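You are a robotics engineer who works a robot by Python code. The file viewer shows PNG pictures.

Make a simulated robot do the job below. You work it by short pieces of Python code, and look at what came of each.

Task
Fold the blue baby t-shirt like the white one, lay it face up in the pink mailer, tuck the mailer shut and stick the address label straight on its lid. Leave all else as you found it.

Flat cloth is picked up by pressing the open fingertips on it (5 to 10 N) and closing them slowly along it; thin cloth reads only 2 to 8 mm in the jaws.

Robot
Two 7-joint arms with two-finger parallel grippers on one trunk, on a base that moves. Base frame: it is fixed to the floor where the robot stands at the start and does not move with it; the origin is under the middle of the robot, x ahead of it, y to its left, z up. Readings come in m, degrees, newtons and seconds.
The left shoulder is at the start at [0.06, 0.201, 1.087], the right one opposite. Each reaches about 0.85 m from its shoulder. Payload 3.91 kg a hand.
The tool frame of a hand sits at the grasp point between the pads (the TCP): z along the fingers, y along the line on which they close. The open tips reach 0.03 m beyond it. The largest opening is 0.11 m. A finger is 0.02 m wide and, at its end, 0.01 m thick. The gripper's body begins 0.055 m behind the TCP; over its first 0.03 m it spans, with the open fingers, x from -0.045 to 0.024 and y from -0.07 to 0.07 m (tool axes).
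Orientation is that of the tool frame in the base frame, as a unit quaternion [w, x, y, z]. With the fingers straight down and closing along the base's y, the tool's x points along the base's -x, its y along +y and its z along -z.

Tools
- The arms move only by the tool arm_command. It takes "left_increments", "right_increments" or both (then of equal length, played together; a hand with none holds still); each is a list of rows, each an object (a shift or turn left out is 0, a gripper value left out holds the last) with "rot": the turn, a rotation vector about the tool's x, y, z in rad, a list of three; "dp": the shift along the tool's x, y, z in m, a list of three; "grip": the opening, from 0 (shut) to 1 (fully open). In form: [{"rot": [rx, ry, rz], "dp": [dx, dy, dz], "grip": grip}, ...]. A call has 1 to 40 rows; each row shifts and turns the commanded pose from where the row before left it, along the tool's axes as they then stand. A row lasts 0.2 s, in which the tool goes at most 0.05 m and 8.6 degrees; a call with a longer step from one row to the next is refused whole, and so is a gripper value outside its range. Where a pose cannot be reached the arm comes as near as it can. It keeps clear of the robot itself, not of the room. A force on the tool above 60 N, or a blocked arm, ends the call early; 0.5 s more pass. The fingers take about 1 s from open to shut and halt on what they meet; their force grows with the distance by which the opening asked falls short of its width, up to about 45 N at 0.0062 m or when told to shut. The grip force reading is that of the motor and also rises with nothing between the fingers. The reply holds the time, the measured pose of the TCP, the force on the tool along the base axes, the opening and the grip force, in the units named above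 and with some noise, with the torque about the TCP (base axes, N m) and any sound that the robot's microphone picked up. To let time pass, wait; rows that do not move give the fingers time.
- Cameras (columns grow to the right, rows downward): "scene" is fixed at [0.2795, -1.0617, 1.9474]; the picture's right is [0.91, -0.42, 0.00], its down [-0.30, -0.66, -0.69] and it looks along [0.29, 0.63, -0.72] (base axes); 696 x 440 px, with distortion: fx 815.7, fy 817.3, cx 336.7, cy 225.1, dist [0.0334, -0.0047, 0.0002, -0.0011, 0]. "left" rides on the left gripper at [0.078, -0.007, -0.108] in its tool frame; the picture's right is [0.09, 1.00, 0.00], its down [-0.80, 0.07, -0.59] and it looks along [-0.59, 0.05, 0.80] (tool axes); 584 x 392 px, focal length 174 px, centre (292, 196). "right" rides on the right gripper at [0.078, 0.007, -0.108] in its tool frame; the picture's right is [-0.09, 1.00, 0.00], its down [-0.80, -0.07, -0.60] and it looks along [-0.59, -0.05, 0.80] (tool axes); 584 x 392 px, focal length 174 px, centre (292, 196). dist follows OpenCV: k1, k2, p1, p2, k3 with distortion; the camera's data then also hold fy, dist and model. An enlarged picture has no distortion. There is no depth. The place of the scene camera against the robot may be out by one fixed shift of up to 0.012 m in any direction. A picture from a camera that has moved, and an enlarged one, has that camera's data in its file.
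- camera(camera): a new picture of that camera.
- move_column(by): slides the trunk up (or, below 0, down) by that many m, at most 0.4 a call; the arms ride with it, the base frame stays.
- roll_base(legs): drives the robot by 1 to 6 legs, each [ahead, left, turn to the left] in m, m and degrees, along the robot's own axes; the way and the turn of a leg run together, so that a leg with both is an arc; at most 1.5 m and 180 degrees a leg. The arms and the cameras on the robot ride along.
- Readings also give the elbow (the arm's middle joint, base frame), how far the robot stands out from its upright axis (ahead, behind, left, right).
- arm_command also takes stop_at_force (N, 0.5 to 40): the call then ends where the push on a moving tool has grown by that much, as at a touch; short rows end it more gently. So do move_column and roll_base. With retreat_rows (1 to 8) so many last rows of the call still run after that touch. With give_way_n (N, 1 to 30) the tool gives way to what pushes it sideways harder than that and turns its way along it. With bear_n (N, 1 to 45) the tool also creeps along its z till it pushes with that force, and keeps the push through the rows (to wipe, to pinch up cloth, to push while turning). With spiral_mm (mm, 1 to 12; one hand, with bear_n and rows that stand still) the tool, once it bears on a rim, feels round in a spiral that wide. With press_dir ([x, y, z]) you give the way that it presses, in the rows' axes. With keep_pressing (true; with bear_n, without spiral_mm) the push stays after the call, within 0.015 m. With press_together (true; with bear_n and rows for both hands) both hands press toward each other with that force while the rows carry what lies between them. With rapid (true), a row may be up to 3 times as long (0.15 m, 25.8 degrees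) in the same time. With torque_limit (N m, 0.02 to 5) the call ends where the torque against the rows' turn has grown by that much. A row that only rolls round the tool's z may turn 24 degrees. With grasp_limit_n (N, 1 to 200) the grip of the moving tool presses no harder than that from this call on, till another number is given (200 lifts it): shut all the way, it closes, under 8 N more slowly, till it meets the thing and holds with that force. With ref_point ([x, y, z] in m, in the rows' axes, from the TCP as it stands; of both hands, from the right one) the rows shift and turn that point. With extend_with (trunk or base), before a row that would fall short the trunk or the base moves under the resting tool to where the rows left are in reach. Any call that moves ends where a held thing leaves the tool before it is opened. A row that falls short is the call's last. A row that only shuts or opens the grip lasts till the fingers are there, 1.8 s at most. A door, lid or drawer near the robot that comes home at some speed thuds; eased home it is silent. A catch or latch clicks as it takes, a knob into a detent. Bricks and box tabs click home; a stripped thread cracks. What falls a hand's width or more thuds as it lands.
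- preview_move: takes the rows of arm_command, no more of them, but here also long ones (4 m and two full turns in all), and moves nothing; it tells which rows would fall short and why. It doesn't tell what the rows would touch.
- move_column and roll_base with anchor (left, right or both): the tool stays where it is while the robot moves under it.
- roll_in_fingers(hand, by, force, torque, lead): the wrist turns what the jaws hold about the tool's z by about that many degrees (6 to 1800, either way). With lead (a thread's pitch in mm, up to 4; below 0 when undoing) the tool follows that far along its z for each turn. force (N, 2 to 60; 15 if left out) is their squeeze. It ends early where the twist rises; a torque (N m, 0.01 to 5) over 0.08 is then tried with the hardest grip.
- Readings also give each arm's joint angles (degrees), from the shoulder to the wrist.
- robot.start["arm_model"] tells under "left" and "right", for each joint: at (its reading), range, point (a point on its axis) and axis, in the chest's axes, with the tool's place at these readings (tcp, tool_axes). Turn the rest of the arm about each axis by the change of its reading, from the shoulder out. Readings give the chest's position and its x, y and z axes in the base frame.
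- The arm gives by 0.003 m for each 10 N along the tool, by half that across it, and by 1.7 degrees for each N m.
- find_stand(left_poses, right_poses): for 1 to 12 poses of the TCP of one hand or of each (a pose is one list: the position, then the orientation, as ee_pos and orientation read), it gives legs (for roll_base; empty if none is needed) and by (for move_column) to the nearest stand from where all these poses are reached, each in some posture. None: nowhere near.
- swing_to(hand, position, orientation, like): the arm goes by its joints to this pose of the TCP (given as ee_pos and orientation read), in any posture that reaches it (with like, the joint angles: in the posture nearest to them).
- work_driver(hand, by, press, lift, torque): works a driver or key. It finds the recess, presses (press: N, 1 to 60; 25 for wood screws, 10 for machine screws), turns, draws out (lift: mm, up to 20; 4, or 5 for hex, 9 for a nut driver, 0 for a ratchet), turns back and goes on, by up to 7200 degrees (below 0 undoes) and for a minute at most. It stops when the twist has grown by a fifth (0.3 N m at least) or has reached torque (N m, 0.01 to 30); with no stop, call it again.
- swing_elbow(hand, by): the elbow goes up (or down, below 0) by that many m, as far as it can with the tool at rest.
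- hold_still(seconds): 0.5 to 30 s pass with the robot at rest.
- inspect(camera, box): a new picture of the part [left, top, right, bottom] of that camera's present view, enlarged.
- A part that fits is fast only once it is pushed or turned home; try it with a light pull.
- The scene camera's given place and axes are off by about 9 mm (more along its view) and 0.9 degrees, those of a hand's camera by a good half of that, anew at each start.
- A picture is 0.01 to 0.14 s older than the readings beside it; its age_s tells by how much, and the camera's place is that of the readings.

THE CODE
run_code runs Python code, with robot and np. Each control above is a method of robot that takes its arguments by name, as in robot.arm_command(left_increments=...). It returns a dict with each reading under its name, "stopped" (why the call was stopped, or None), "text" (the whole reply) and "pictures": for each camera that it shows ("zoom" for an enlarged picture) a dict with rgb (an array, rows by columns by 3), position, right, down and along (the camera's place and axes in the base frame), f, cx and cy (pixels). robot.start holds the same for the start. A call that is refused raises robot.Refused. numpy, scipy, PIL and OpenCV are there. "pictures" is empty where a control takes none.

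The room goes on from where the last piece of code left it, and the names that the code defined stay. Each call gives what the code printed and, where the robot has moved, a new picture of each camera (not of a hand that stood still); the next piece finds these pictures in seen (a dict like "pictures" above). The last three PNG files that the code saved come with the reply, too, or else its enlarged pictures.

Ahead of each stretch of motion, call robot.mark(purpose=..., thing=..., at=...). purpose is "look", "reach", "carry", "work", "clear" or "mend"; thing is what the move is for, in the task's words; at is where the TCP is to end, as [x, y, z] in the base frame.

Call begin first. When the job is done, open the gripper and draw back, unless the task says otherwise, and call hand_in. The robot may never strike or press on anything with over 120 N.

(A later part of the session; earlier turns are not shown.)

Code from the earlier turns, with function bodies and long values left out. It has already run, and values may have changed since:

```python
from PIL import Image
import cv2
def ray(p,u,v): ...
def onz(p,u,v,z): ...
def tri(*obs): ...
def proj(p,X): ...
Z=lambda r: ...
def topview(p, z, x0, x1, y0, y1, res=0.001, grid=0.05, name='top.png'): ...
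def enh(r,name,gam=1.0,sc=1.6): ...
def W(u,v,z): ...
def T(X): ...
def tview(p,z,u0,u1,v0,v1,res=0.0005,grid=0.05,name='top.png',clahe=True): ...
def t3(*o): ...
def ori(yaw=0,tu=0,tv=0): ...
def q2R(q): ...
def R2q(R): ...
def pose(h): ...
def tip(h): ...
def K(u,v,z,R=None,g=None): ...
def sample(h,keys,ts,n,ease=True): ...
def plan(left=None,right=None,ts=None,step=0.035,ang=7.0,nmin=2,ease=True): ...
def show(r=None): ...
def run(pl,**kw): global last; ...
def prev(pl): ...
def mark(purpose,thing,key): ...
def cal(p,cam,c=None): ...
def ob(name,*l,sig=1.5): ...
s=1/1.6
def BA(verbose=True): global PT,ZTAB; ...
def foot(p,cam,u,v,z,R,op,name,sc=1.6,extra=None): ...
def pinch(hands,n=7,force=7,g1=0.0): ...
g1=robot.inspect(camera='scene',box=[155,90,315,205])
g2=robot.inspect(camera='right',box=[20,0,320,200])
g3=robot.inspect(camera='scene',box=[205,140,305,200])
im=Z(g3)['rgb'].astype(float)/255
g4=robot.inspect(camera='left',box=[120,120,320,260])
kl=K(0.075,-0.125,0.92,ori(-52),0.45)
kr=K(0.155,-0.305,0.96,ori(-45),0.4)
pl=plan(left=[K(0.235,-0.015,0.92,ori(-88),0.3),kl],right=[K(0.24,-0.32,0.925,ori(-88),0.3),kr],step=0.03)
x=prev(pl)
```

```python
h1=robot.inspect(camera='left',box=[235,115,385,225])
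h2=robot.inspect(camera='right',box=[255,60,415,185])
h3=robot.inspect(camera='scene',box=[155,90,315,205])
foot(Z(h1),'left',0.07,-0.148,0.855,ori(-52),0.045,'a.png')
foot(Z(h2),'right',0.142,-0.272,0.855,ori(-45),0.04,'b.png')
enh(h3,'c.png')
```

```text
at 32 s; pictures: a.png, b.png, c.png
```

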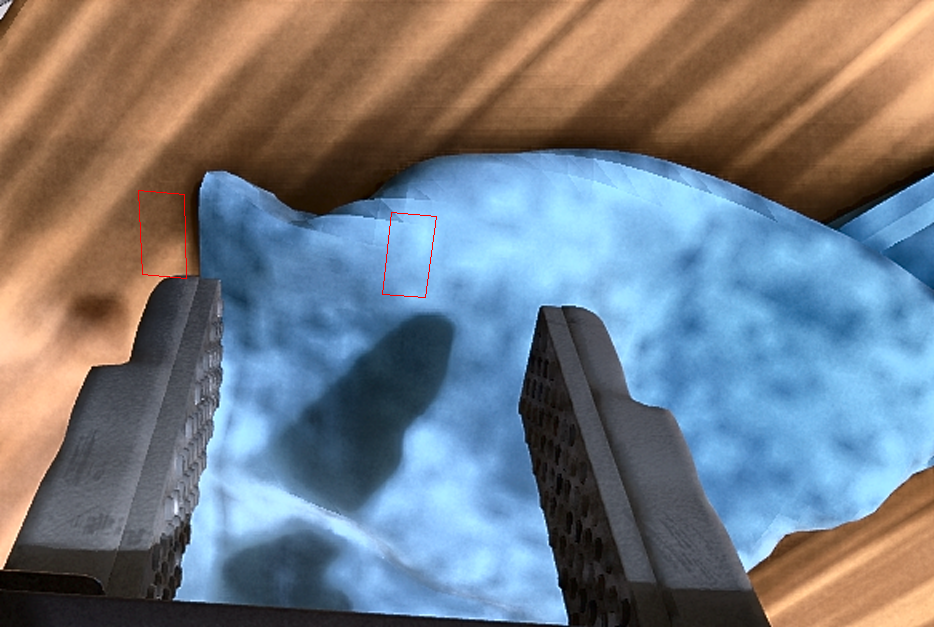

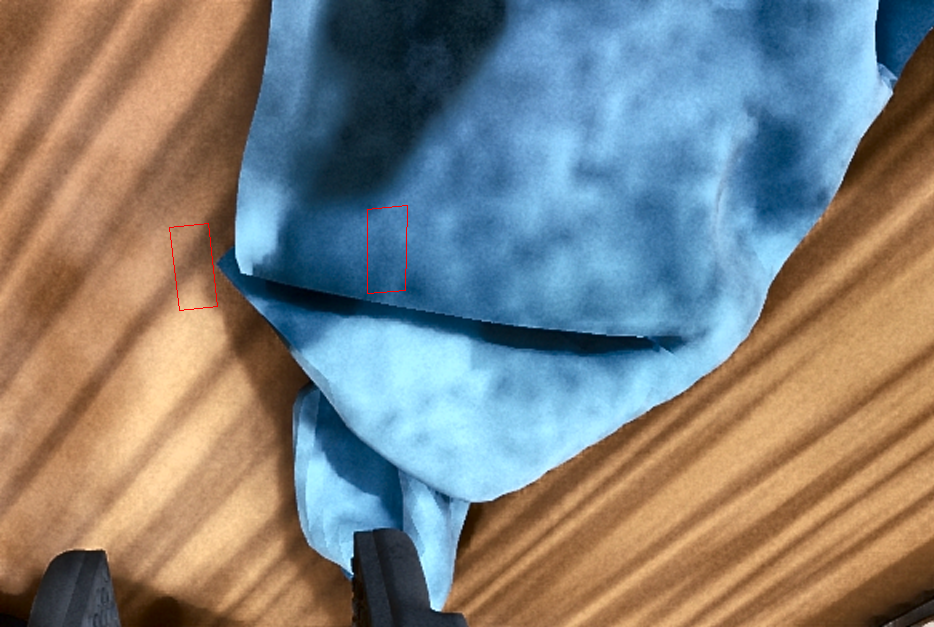

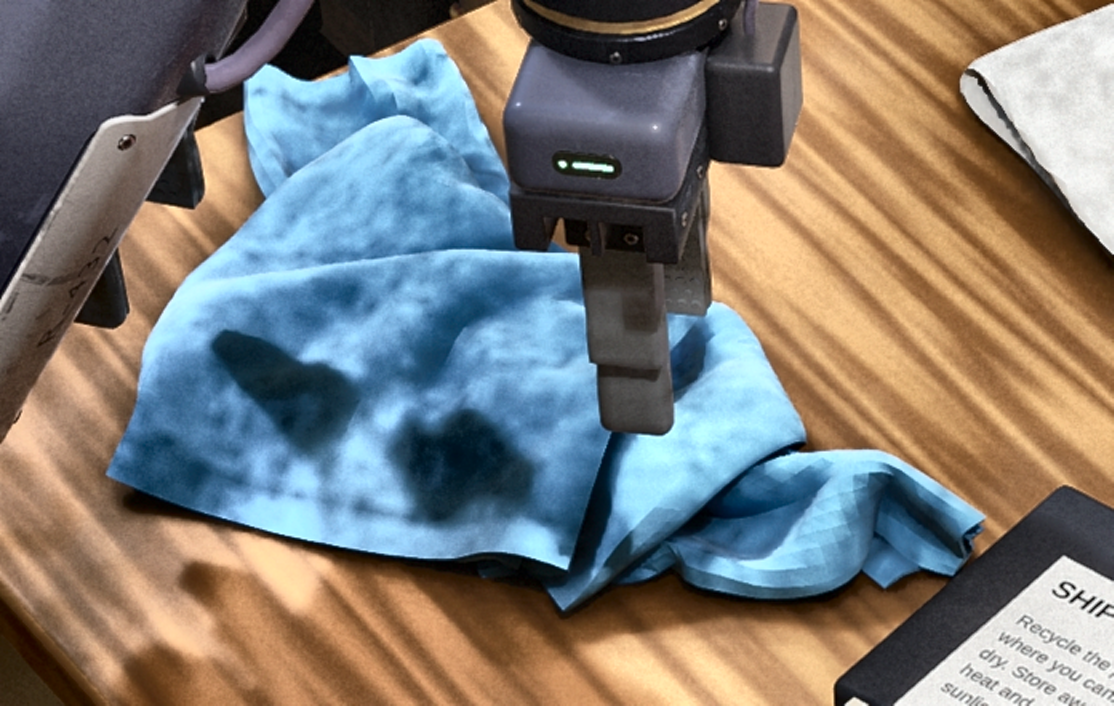

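```python
kl=K(0.072,-0.151,0.858,ori(-52),0.43)
mark('reach','blue baby t-shirt',kl)
run(plan(left=[kl],step=0.025))
pinch(['left'],n=5)
kl=K(0.05,-0.075,0.885,ori(-62))
mark('work','blue baby t-shirt',kl)
run(plan(left=[K(0.068,-0.14,0.875,ori(-54)),kl],step=0.025))
h2=robot.inspect(camera='right',box=[225,0,425,185])
h3=robot.inspect(camera='scene',box=[145,90,305,205])
enh(h2,'a.png');enh(h3,'b.png')
```

```text
t 33.5 stopped None
  left tip [ 0.072  -0.1511  0.8582] z [ 0.0006 -0.0028 -1.    ] y [ 0.7901  0.6129 -0.0012] F [ 0.292 -0.069 -0.1  ] open 0.0469 gf 0.0 q [-25.7, 40.7, -2.3, 121.2, -34.0, 30.8, 2.8]
  right tip [ 0.1557 -0.305   0.9603] z [-0.0027 -0.0008 -1.    ] y [ 0.7069  0.7073 -0.0025] F [-0.2406 -0.1486 -0.1   ] open 0.0436 gf 0.1 q [-12.2, 33.0, 11.7, 102.8, -30.1, 56.8, 87.0]
   ["left joints allow a turn about the tool's z of: [200.0, -260.0]"]
t 36.3 stopped None
  left tip [ 0.0723 -0.1511  0.8522] z [ 0.0083  0.0018 -1.    ] y [0.7874 0.6164 0.0076] F [0.4477 1.0245 7.3   ] open 0.0036 gf 41.5 q [-26.6, 41.8, -3.4, 121.3, -34.9, 29.5, 4.1]
  right tip [ 0.1559 -0.3046  0.9598] z [-0.0017  0.001  -1.    ] y [ 0.7069  0.7073 -0.0005] F [-0.046  -0.1946  0.1   ] open 0.0436 gf 0.1 q [-12.2, 33.2, 11.7, 102.7, -30.1, 56.7, 87.0]
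   ["left joints allow a turn about the tool's z of: [200.0, -260.0]"]
t 37.9 stopped None
  left tip [ 0.05   -0.0745  0.8828] z [-0.01    0.0001 -0.9999] y [ 0.8827  0.4699 -0.0088] F [ 0.0053 -0.4123 -0.4   ] open 0.0035 gf 41.3 q [-14.3, 28.3, -0.8, 129.4, -36.6, 33.1, -15.6]
  right tip [ 0.1562 -0.3045  0.9597] z [-0.0027 -0.0008 -1.    ] y [ 0.7069  0.7073 -0.0025] F [ 0.3893 -0.092   0.1   ] open 0.0436 gf 0.0 q [-12.2, 33.2, 11.7, 102.7, -30.1, 56.7, 87.0]
   ["left joints allow a turn about the tool's z of: [180.0, -280.0]"]
at 38 s; pictures: scene, left, a.png, b.png
```

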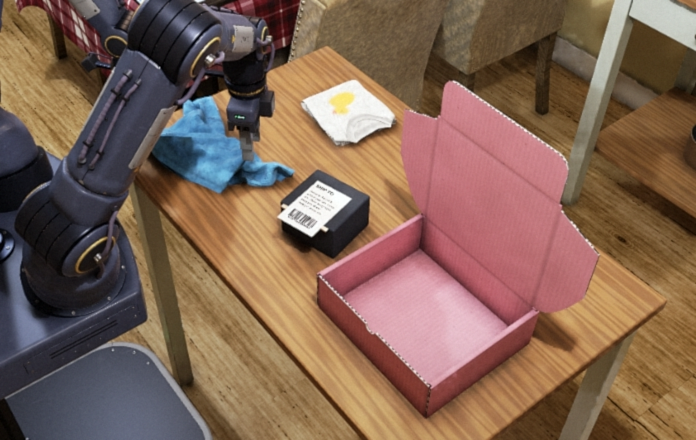

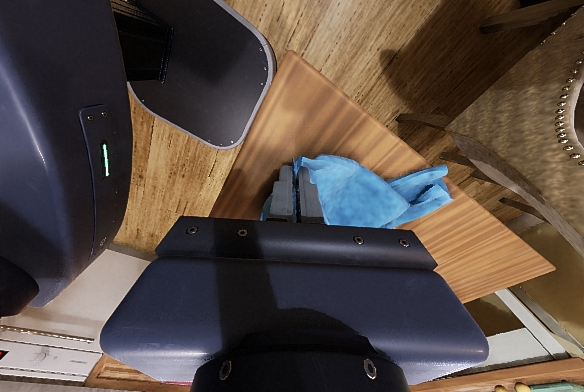

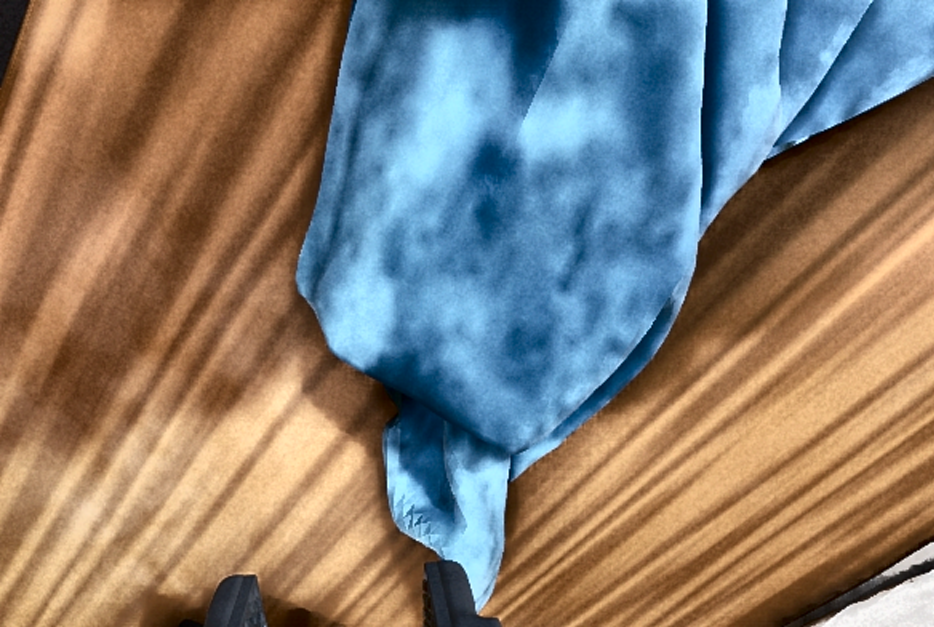

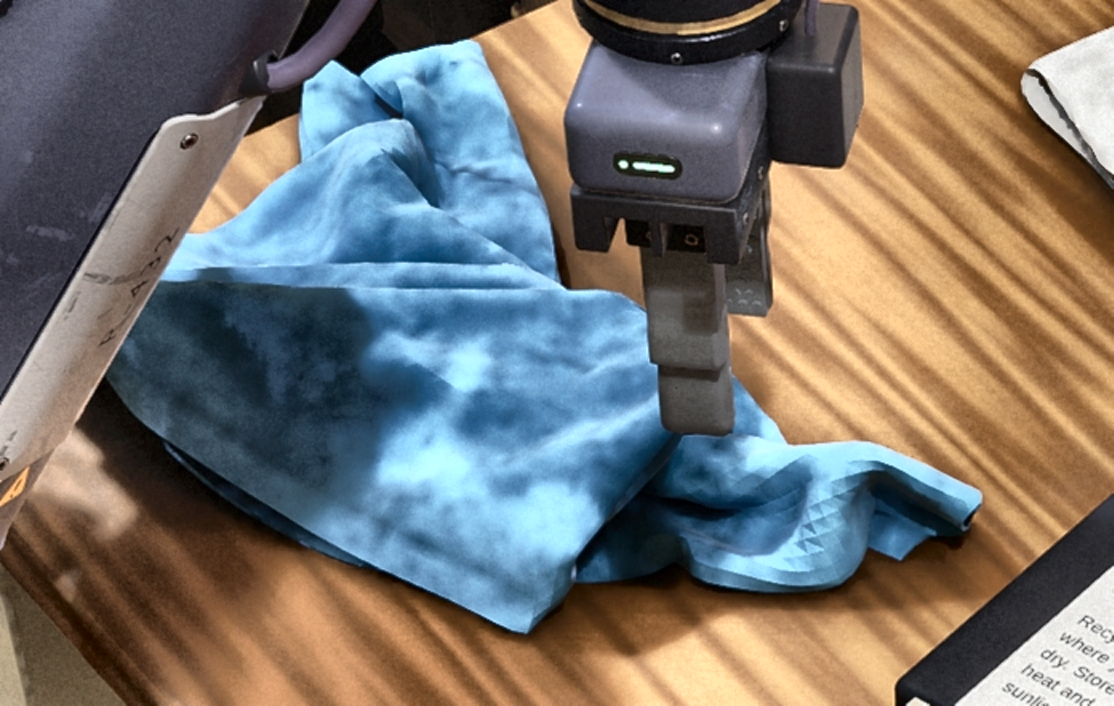

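```python
def tc(*o):
    X,e=tri(*[(cal(p,c),u,v) for c,p,u,v in o]);return T(X),e
def tz(c,p,u,v,z): return T(onz(cal(p,c),u,v,z))
print(tc(('right',Z(h2),298*s,288*s),('scene',Z(h3),530*s,631*s)))
print(tc(('right',Z(h2),330*s,350*s),('scene',Z(h3),570*s,575*s)))
print([tz('right',Z(h2),u*s,v*s,0.856) for u,v in [(298,288),(330,350),(320,180),(352,0),(400,395)]])
foot(Z(h2),'right',0.112,-0.254,0.855,ori(-58),0.04,'a.png')
h4=robot.inspect(camera='scene',box=[160,145,260,205])
im=Z(h4)['rgb'].astype(float)/255
Image.fromarray(cv2.resize((np.clip(im**0.6,0,1)*255).astype(np.uint8),None,fx=1.5,fy=1.5,interpolation=cv2.INTER_CUBIC)).save('b.png')
```

```text
(array([ 0.1019, -0.2697,  0.8536]), [0.0021, 0.0021])
(array([ 0.1191, -0.2739,  0.8717]), [0.0008, 0.0008])
[array([ 0.1   , -0.2685,  0.856 ]), array([ 0.1208, -0.2764,  0.856 ]), array([ 0.0878, -0.2404,  0.856 ]), array([ 0.0703, -0.2037,  0.856 ]), array([ 0.1512, -0.271 ,  0.856 ])]
at 38 s; pictures: a.png, b.png
```

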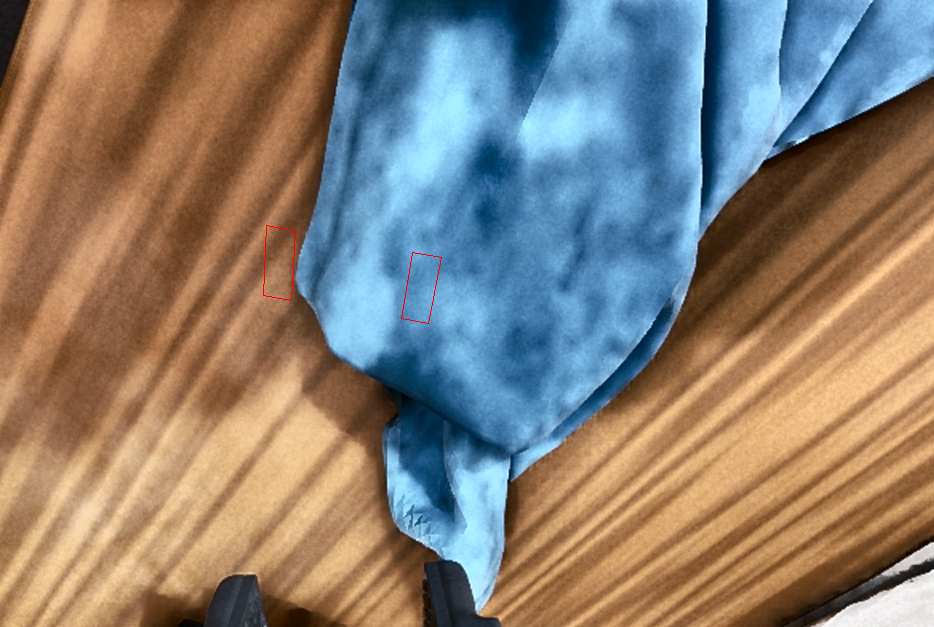

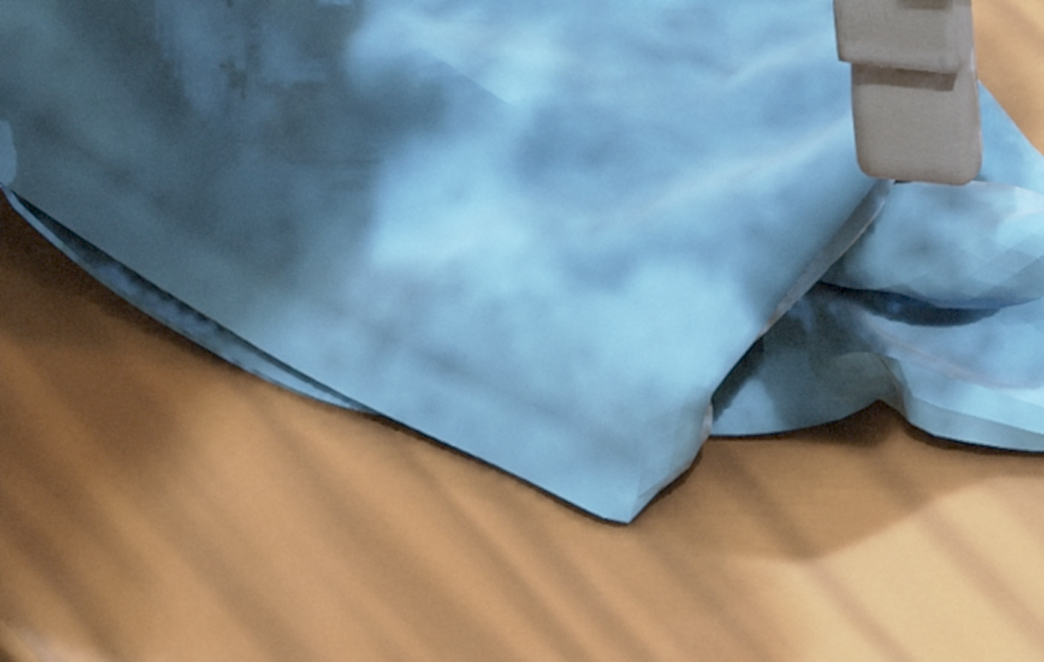

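```python
kr=K(0.106,-0.253,0.857,ori(-62),0.34)
mark('reach','blue baby t-shirt',kr)
pl=plan(right=[K(0.11,-0.258,0.89,ori(-60),0.34),kr],step=0.025);prev(pl);run(pl)
pinch(['right'],n=5);
```

```text
7 rows: every row is in reach
t 40.5 stopped None
  left tip [ 0.0498 -0.0747  0.8826] z [-0.0084 -0.0011 -1.    ] y [ 0.8827  0.4699 -0.0079] F [ 0.1999 -0.4583 -0.2   ] open 0.0035 gf 41.1 q [-14.4, 28.4, -0.8, 129.4, -36.6, 33.1, -15.5]
  right tip [ 0.1062 -0.2529  0.8573] z [-0.0032  0.0025 -1.    ] y [ 0.8856  0.4644 -0.0017] F [0.092  0.3893 1.4   ] open 0.0374 gf 0.3 q [-24.1, 45.6, 2.1, 111.9, -33.8, 36.5, 117.9]
   ["right joints allow a turn about the tool's z of: [130.0, -320.0]"]
t 43.3 stopped None
  left tip [ 0.0497 -0.0746  0.8826] z [-0.0084 -0.0011 -1.    ] y [ 0.8827  0.4699 -0.0079] F [ 0.1026 -0.4353 -0.2   ] open 0.0035 gf 41.4 q [-14.4, 28.4, -0.8, 129.4, -36.6, 33.1, -15.5]
  right tip [ 0.107  -0.2519  0.8556] z [ 0.0005  0.0072 -1.    ] y [0.8848 0.466  0.0038] F [0.9679 0.1822 7.    ] open 0.0023 gf 43.0 q [-24.2, 45.9, 1.9, 111.8, -33.9, 35.9, 117.9]
   ["right joints allow a turn about the tool's z of: [130.0, -320.0]"]
at 43 s; pictures: scene, right
```

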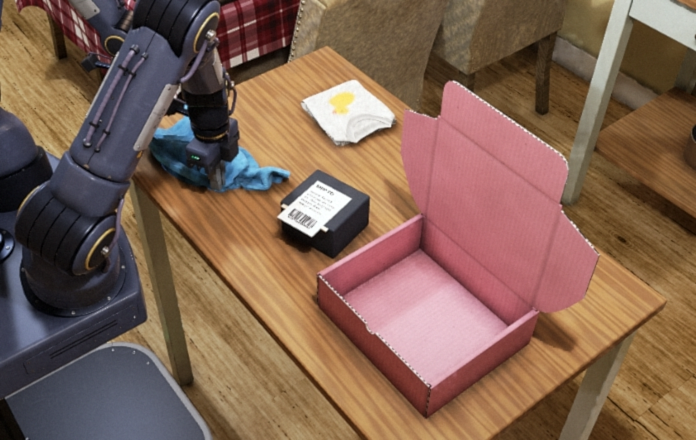

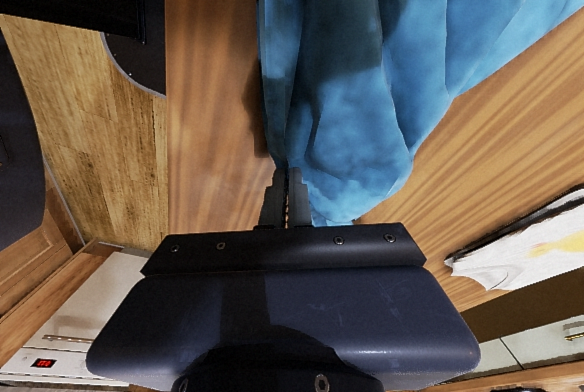

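```python
kl=K(0.19,-0.085,1.2,ori(-90));kr=K(0.19,-0.275,1.2,ori(-90))
pl=plan(left=[K(0.10,-0.08,0.98,ori(-72)),K(0.17,-0.085,1.08,ori(-85)),kl],right=[K(0.13,-0.266,0.97,ori(-72)),K(0.18,-0.274,1.08,ori(-85)),kr],step=0.03,ang=6)
x=prev(pl)
if 'every row' in x['text']:
    mark('work','blue baby t-shirt',kl);run(pl)
    i1=robot.inspect(camera='scene',box=[150,0,330,150]);enh(i1,'a.png')
    i2=robot.inspect(camera='right',box=[180,0,420,190]);enh(i2,'b.png')
```

```text
17 rows: every row is in reach
t 47.4 stopped None
  left tip [ 0.1899 -0.0854  1.2007] z [-0.0007 -0.0056 -1.    ] y [ 1.      0.0004 -0.0007] F [-0.092  -0.3893 -0.7   ] open 0.0035 gf 40.7 q [-15.2, 24.1, 14.2, 67.3, -23.3, 98.4, -63.0]
  right tip [ 0.188  -0.2748  1.1981] z [ 0.0025 -0.0031 -1.    ] y [1.     0.0004 0.0025] F [0.1203 0.0743 0.1   ] open 0.0022 gf 43.1 q [-30.2, 29.6, 3.3, 63.8, -18.7, 97.5, 122.5]
   ["left joints allow a turn about the tool's z of: [120.0, -250.0]", "right joints allow a turn about the tool's z of: [50.0, -310.0]"]
at 48 s; pictures: scene, right, left, a.png, b.png
```

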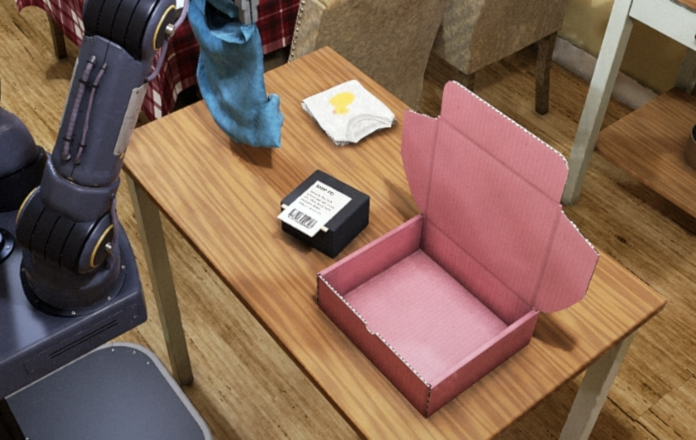

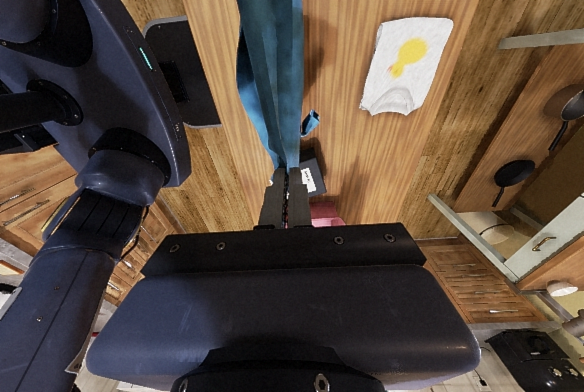

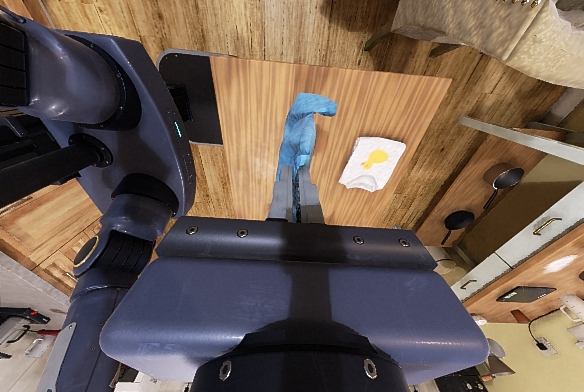

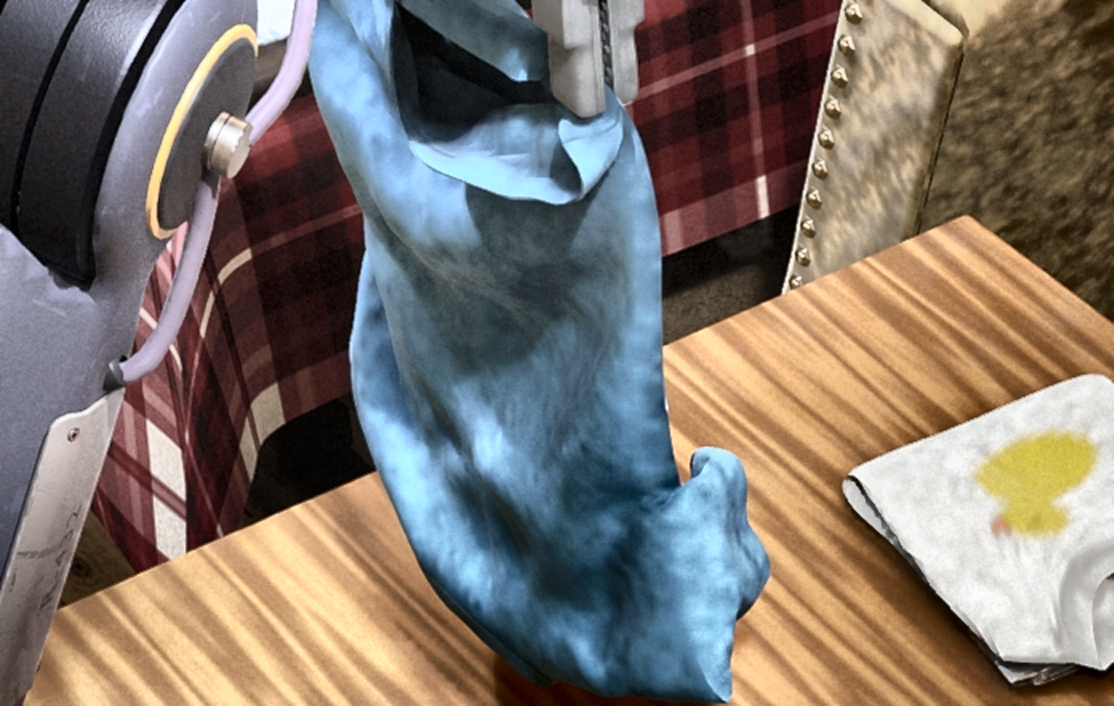

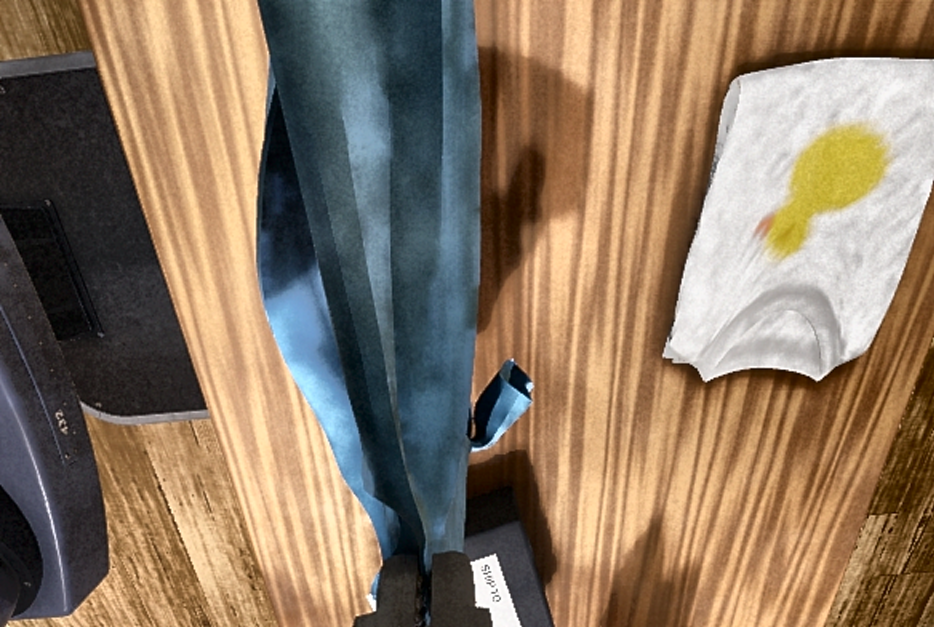

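```python
i3=robot.inspect(camera='scene',box=[190,80,300,160])
def gam(r,name,g=0.6,sc=1.5):
    im=(r['rgb'] if 'rgb' in r else Z(r)['rgb']).astype(float)/255
    Image.fromarray(cv2.resize((np.clip(im**g,0,1)*255).astype(np.uint8),None,fx=sc,fy=sc,interpolation=cv2.INTER_CUBIC)).save(name)
gam(i3,'a.png')
i4=robot.inspect(camera='left',box=[240,80,380,185]);gam(i4,'b.png',0.9)
i5=robot.inspect(camera='right',box=[335,5,475,125]);gam(i5,'c.png',1.3)
```

```text
at 53 s; pictures: a.png, b.png, c.png
```

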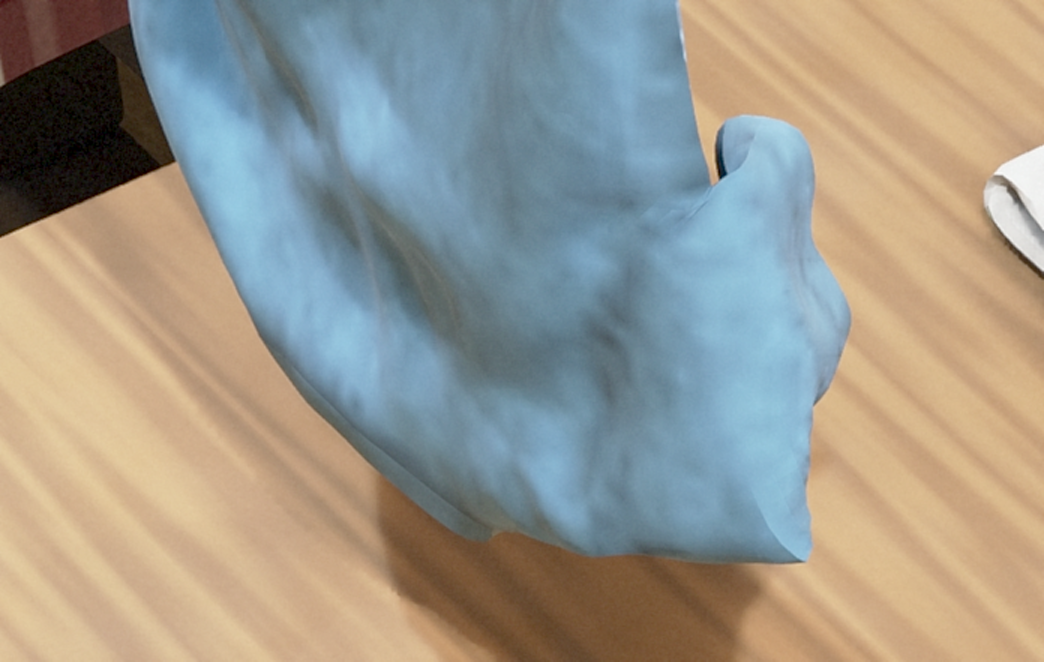

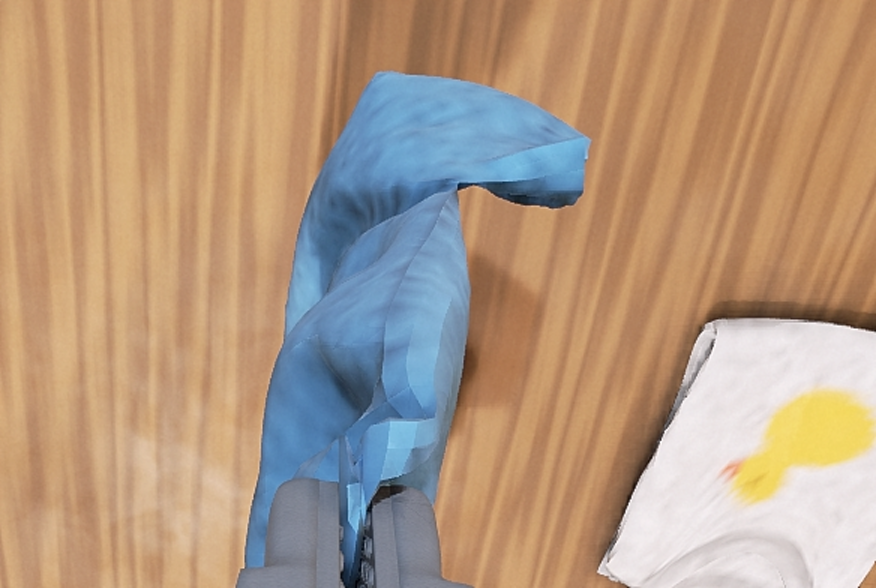

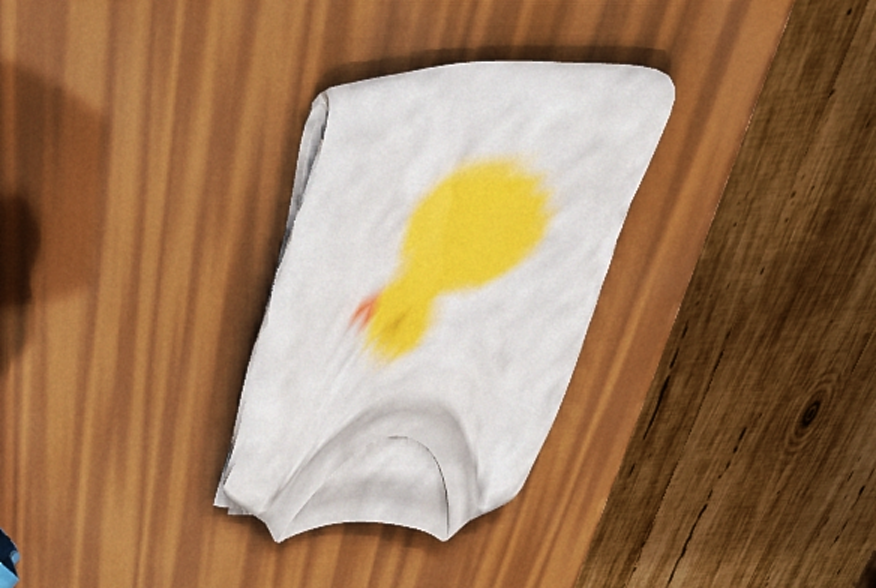

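```python
j1=robot.inspect(camera='scene',box=[190,60,310,160]);j2=robot.inspect(camera='right',box=[260,80,360,160]);j3=robot.inspect(camera='left',box=[255,80,365,175])
gam(j1,'a.png',0.7,1.2);gam(j2,'b.png',0.7,1.2)
print(j1['text'])
q=1/1.5
print('white',[tz('right',Z(i5),u*q,v*q,0.865) for u,v in [(328,90),(672,75),(520,497),(224,484),(279,541),(445,541)]])
tview(cal(Z(i5),'right'),0.864,0.34,0.58,-0.35,-0.09,res=0.0003,name='c.png');
```

```text
4.42 times; it has an f, cx and cy of its own
white [array([ 0.3784, -0.1423,  0.865 ]), array([ 0.5133, -0.149 ,  0.865 ]), array([ 0.5083, -0.2998,  0.865 ]), array([ 0.3591, -0.2817,  0.865 ]), array([ 0.3916, -0.3107,  0.865 ]), array([ 0.4772, -0.3178,  0.865 ])]
at 56 s; pictures: a.png, b.png, c.png
```

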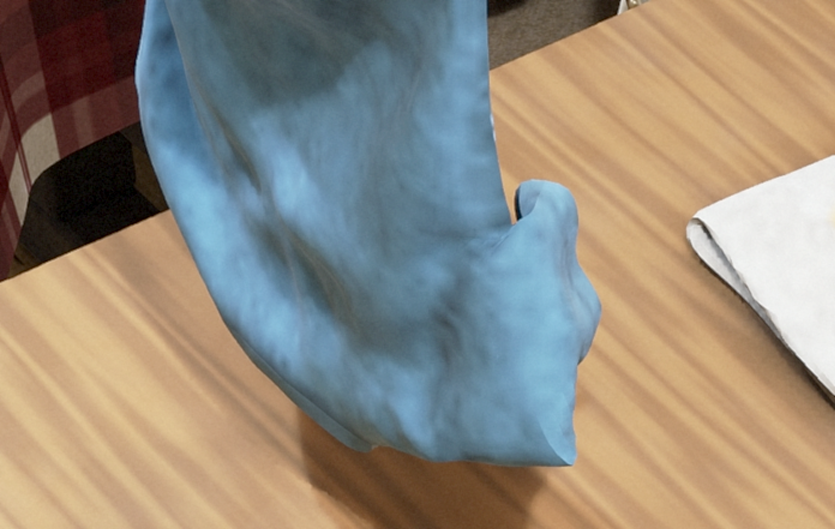

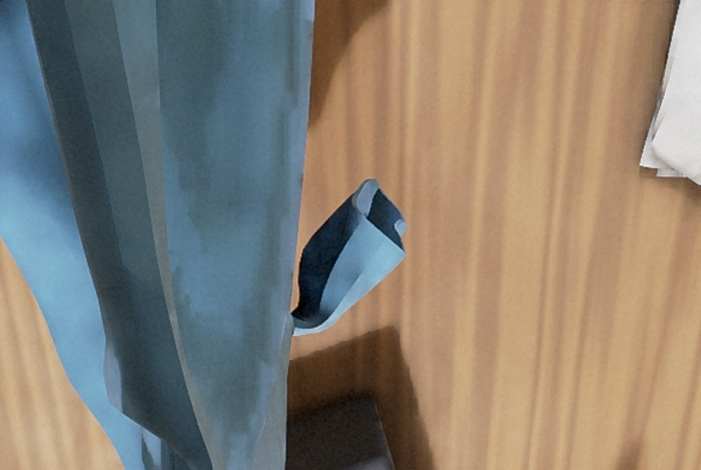

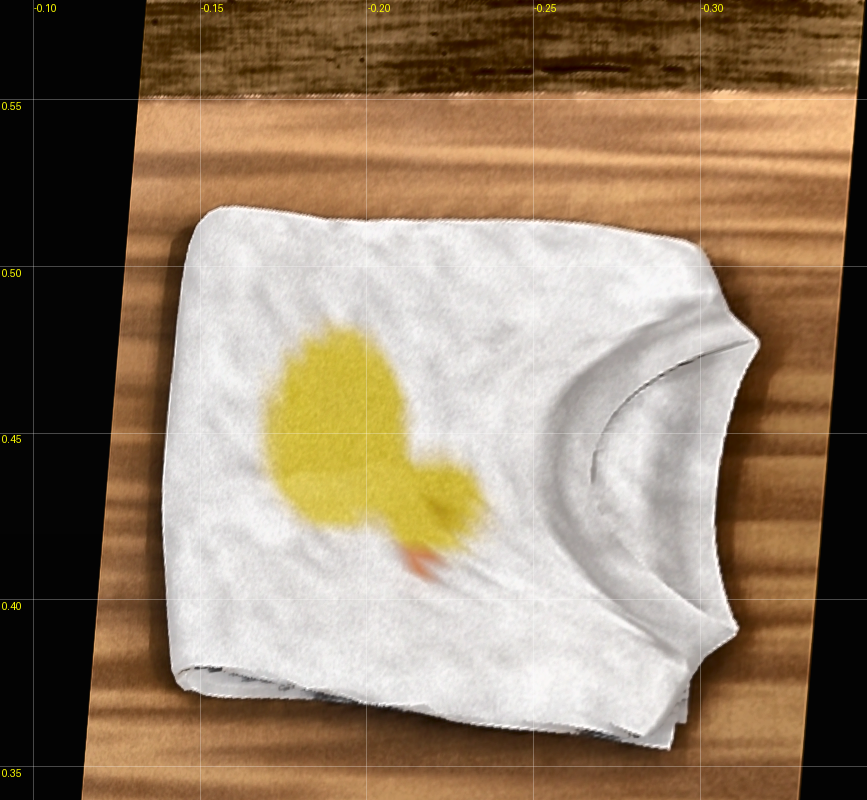

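```python
def two(u,vc,z,w=0.19,R=None): return K(u,vc+w/2,z,R),K(u,vc-w/2,z,R)
ks=[two(0.03,-0.125,1.195),two(-0.01,-0.115,1.13),two(0.06,-0.17,1.09),two(0.17,-0.18,1.01,0.193),two(0.27,-0.175,0.92,0.195),two(0.33,-0.172,0.868,0.195)]
pl=plan(left=[k[0] for k in ks],right=[k[1] for k in ks],step=0.032,ang=6)
x=prev(pl)
if 'every row' in x['text']:
    mark('work','blue baby t-shirt',ks[-1][0]);run(pl)
    i1=robot.inspect(camera='scene',box=[110,70,340,230]);enh(i1,'a.png')
```

```text
35 rows: every row is in reach
t 67.6 stopped None
  left tip [ 0.3307 -0.0727  0.8672] z [-0.0012  0.0016 -1.    ] y [ 1.      0.0032 -0.0012] F [ 0.0283 -0.315  -0.5   ] open 0.0035 gf 40.6 q [-2.7, 60.1, 6.9, 63.9, -29.8, 62.0, -68.1]
  right tip [ 0.3296 -0.2701  0.8671] z [-0.0019 -0.0041 -1.    ] y [ 1.      0.0004 -0.0019] F [ 0.0973 -0.023   0.    ] open 0.0022 gf 42.7 q [-15.8, 65.6, -1.9, 58.6, -20.2, 62.6, 115.4]
   ["left joints allow a turn about the tool's z of: [110.0, -280.0]", "right joints allow a turn about the tool's z of: [80.0, -300.0]"]
at 68 s; pictures: scene, right, left, a.png
```

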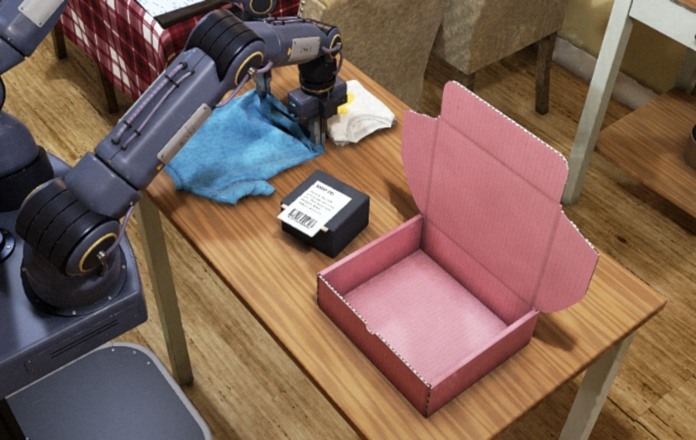

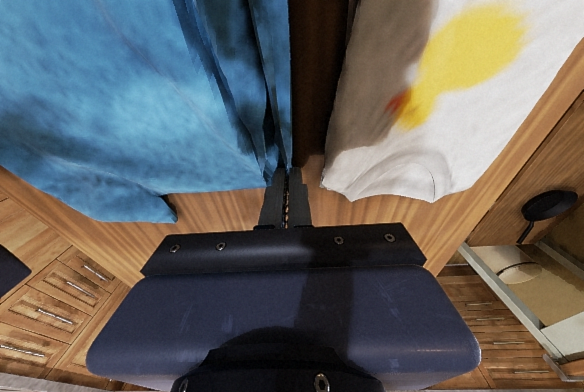

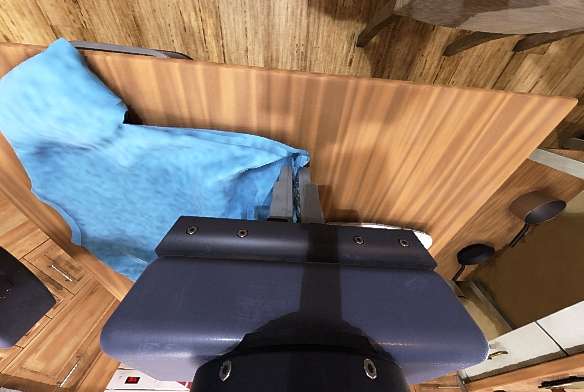

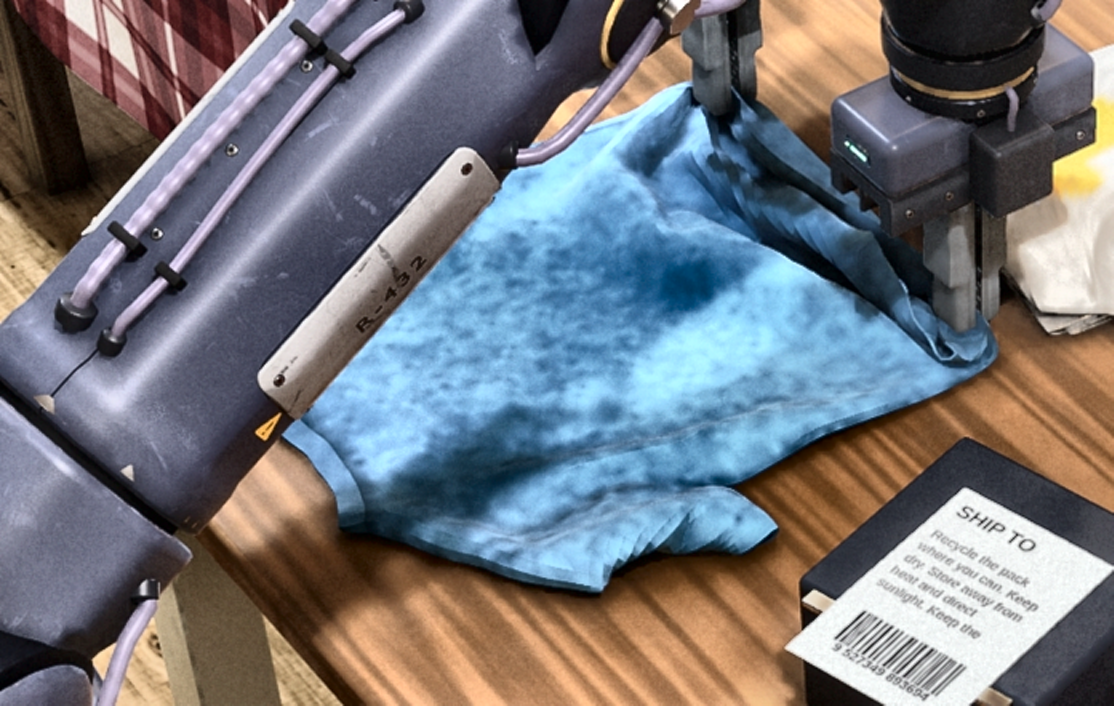

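```python
k1=robot.inspect(camera='left',box=[0,20,330,290]);k2=robot.inspect(camera='scene',box=[155,130,295,215]);k3=robot.inspect(camera='scene',box=[225,80,340,175])
tview(cal(Z(i1),'scene'),0.857,-0.03,0.39,-0.42,0.06,res=0.0005,name='a.png');
tview(cal(Z(k1),'left'),0.857,-0.03,0.39,-0.42,0.06,res=0.0005,name='b.png');
A=Image.fromarray(Z(k2)['rgb']);B=Image.fromarray(Z(k3)['rgb']);C=Image.new('RGB',(A.width+B.width,max(A.height,B.height)));C.paste(A,(0,0));C.paste(B,(A.width,0));C.save('c.png')
```

```text
at 70 s; pictures: a.png, b.png, c.png
```

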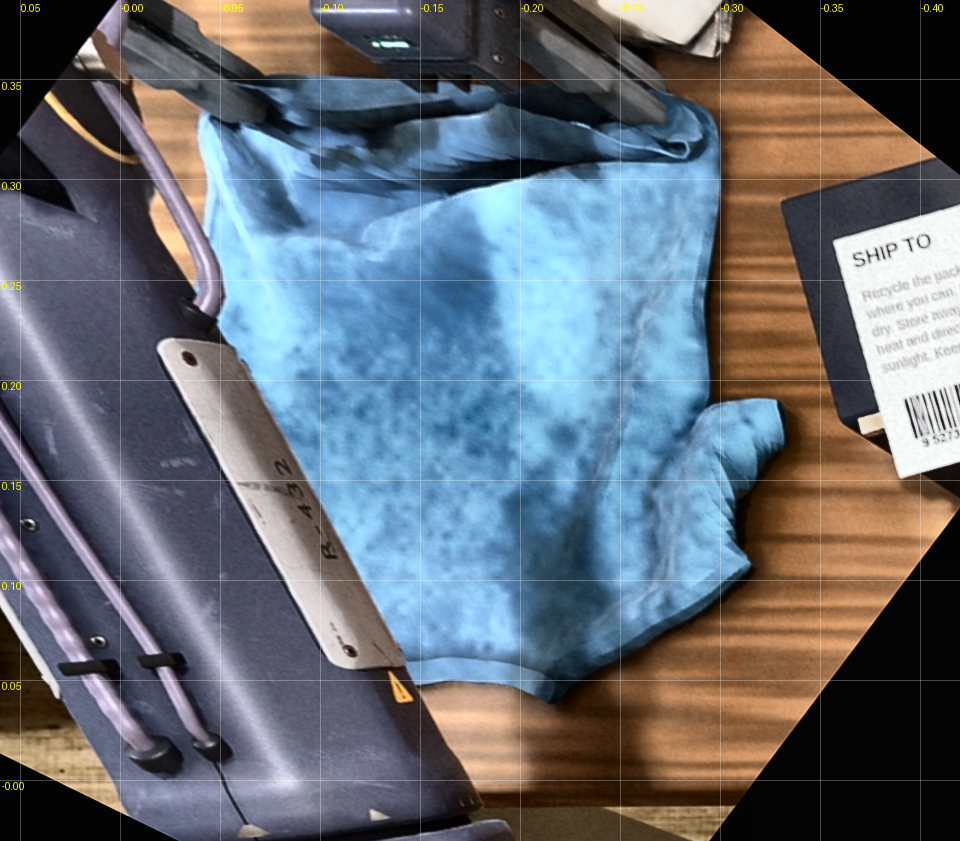

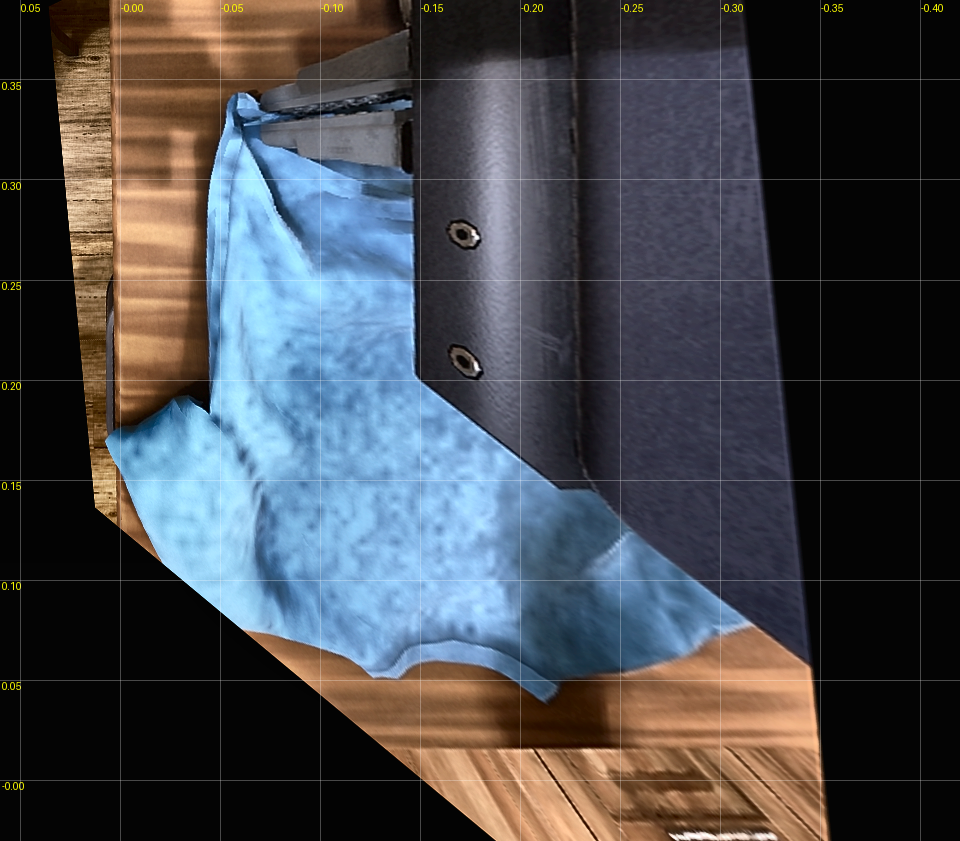

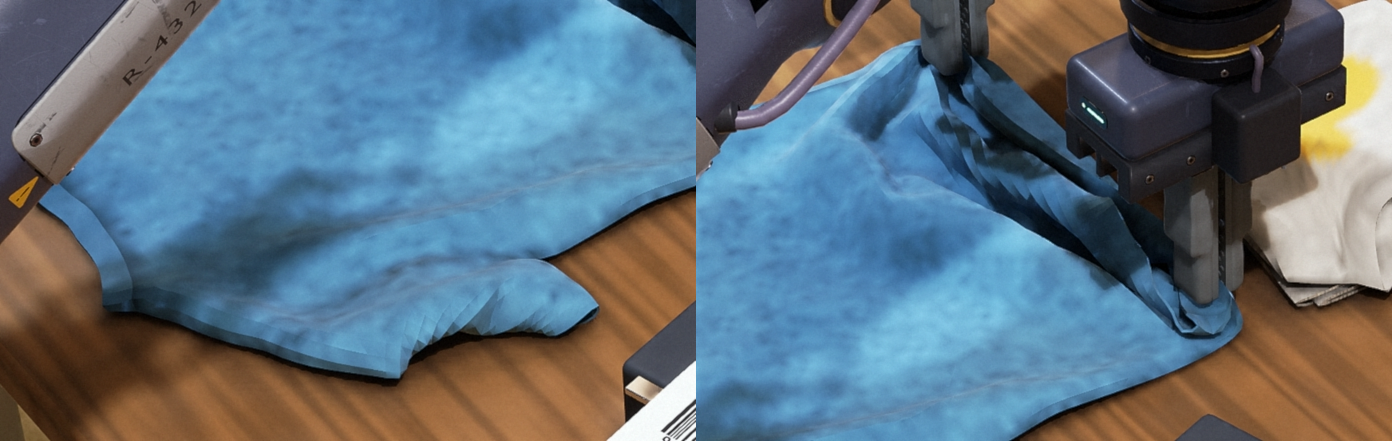

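```python
kl=K(0.335,-0.071,0.866,None,0.17);kr=K(0.335,-0.272,0.866,None,0.17)
mark('clear','blue baby t-shirt',kl)
run(plan(left=[kl],right=[kr],nmin=3))
kl=K(0.33,-0.27,0.935,ori(0),0.4);kr=K(0.125,-0.305,0.935,ori(0),0.4)
pl=plan(left=[K(0.34,-0.075,0.915,ori(-85),0.2),K(0.335,-0.15,0.95,ori(-45),0.3),kl],right=[K(0.335,-0.275,0.915,ori(-85),0.2),K(0.2,-0.305,0.96,ori(-45),0.3),kr],step=0.03)
x=prev(pl)
if 'every row' in x['text']:
    mark('reach','blue baby t-shirt',kl);run(pl)
```

```text
t 71.2 stopped None
  left tip [ 0.335  -0.0708  0.8664] z [-0.0028  0.0003 -1.    ] y [ 1.     -0.0011 -0.0028] F [ 0.2689 -0.1663 -0.1   ] open 0.0185 gf 0.0 q [-2.4, 60.8, 7.0, 62.4, -29.7, 62.7, -69.0]
  right tip [ 0.3347 -0.2714  0.8661] z [-0.0035 -0.0053 -1.    ] y [ 1.      0.0032 -0.0035] F [-0.0283  0.315  -0.3   ] open 0.019 gf 0.2 q [-15.4, 66.5, -1.8, 56.7, -20.1, 63.5, 114.7]
   ["left joints allow a turn about the tool's z of: [110.0, -280.0]", "right joints allow a turn about the tool's z of: [80.0, -300.0]"]
19 rows: every row is in reach
t 76.2 stopped None
  left tip [ 0.3299 -0.2697  0.9353] z [ 0.0018 -0.0022 -1.    ] y [ 0.0015  1.     -0.0022] F [ 0.1716 -0.1433 -0.1   ] open 0.0436 gf 0.1 q [-28.4, 71.1, -7.1, 41.1, -11.6, 76.7, 28.9]
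  right tip [ 0.1255 -0.3051  0.9342] z [ 0.004  -0.0005 -1.    ] y [-0.0005  1.     -0.0005] F [0.1203 0.0743 0.1   ] open 0.043 gf 0.1 q [-7.9, 33.1, 17.4, 110.7, -36.5, 51.9, 49.9]
   ["left joints allow a turn about the tool's z of: [210.0, -150.0]", "right joints allow a turn about the tool's z of: [200.0, -250.0]"]
at 76 s; pictures: scene, right, left
```

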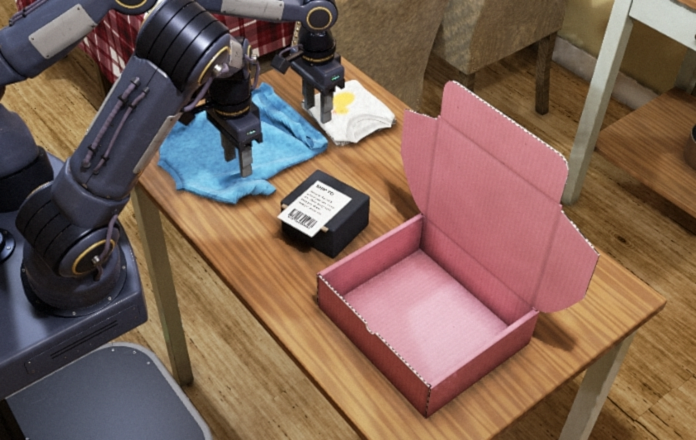

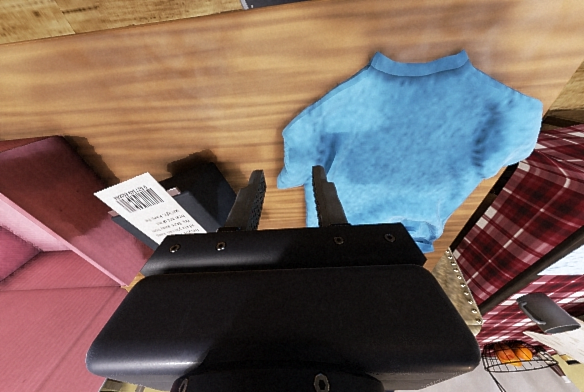

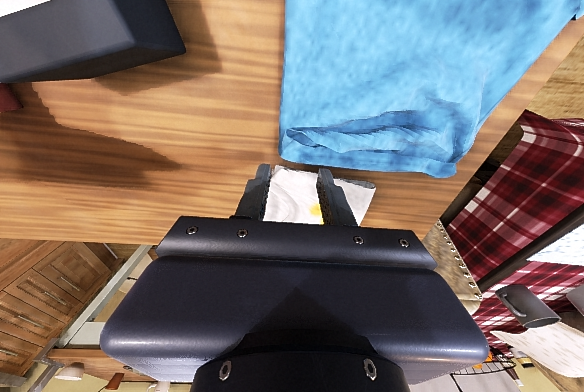

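```python
m1=robot.inspect(camera='left',box=[260,40,520,210]);m2=robot.inspect(camera='right',box=[260,30,560,260]);m3=robot.inspect(camera='scene',box=[230,75,340,170])
tview(cal(Z(m1),'left'),0.857,0.2,0.39,-0.34,0.0,res=0.0003,name='a.png');
tview(cal(Z(m2),'right'),0.857,-0.01,0.39,-0.39,0.05,res=0.0005,name='b.png');
gam(m3,'c.png',0.8)
e4=robot.inspect(camera='right',box=[60,130,260,260])
```

```text
at 76 s; pictures: a.png, b.png, c.png
```

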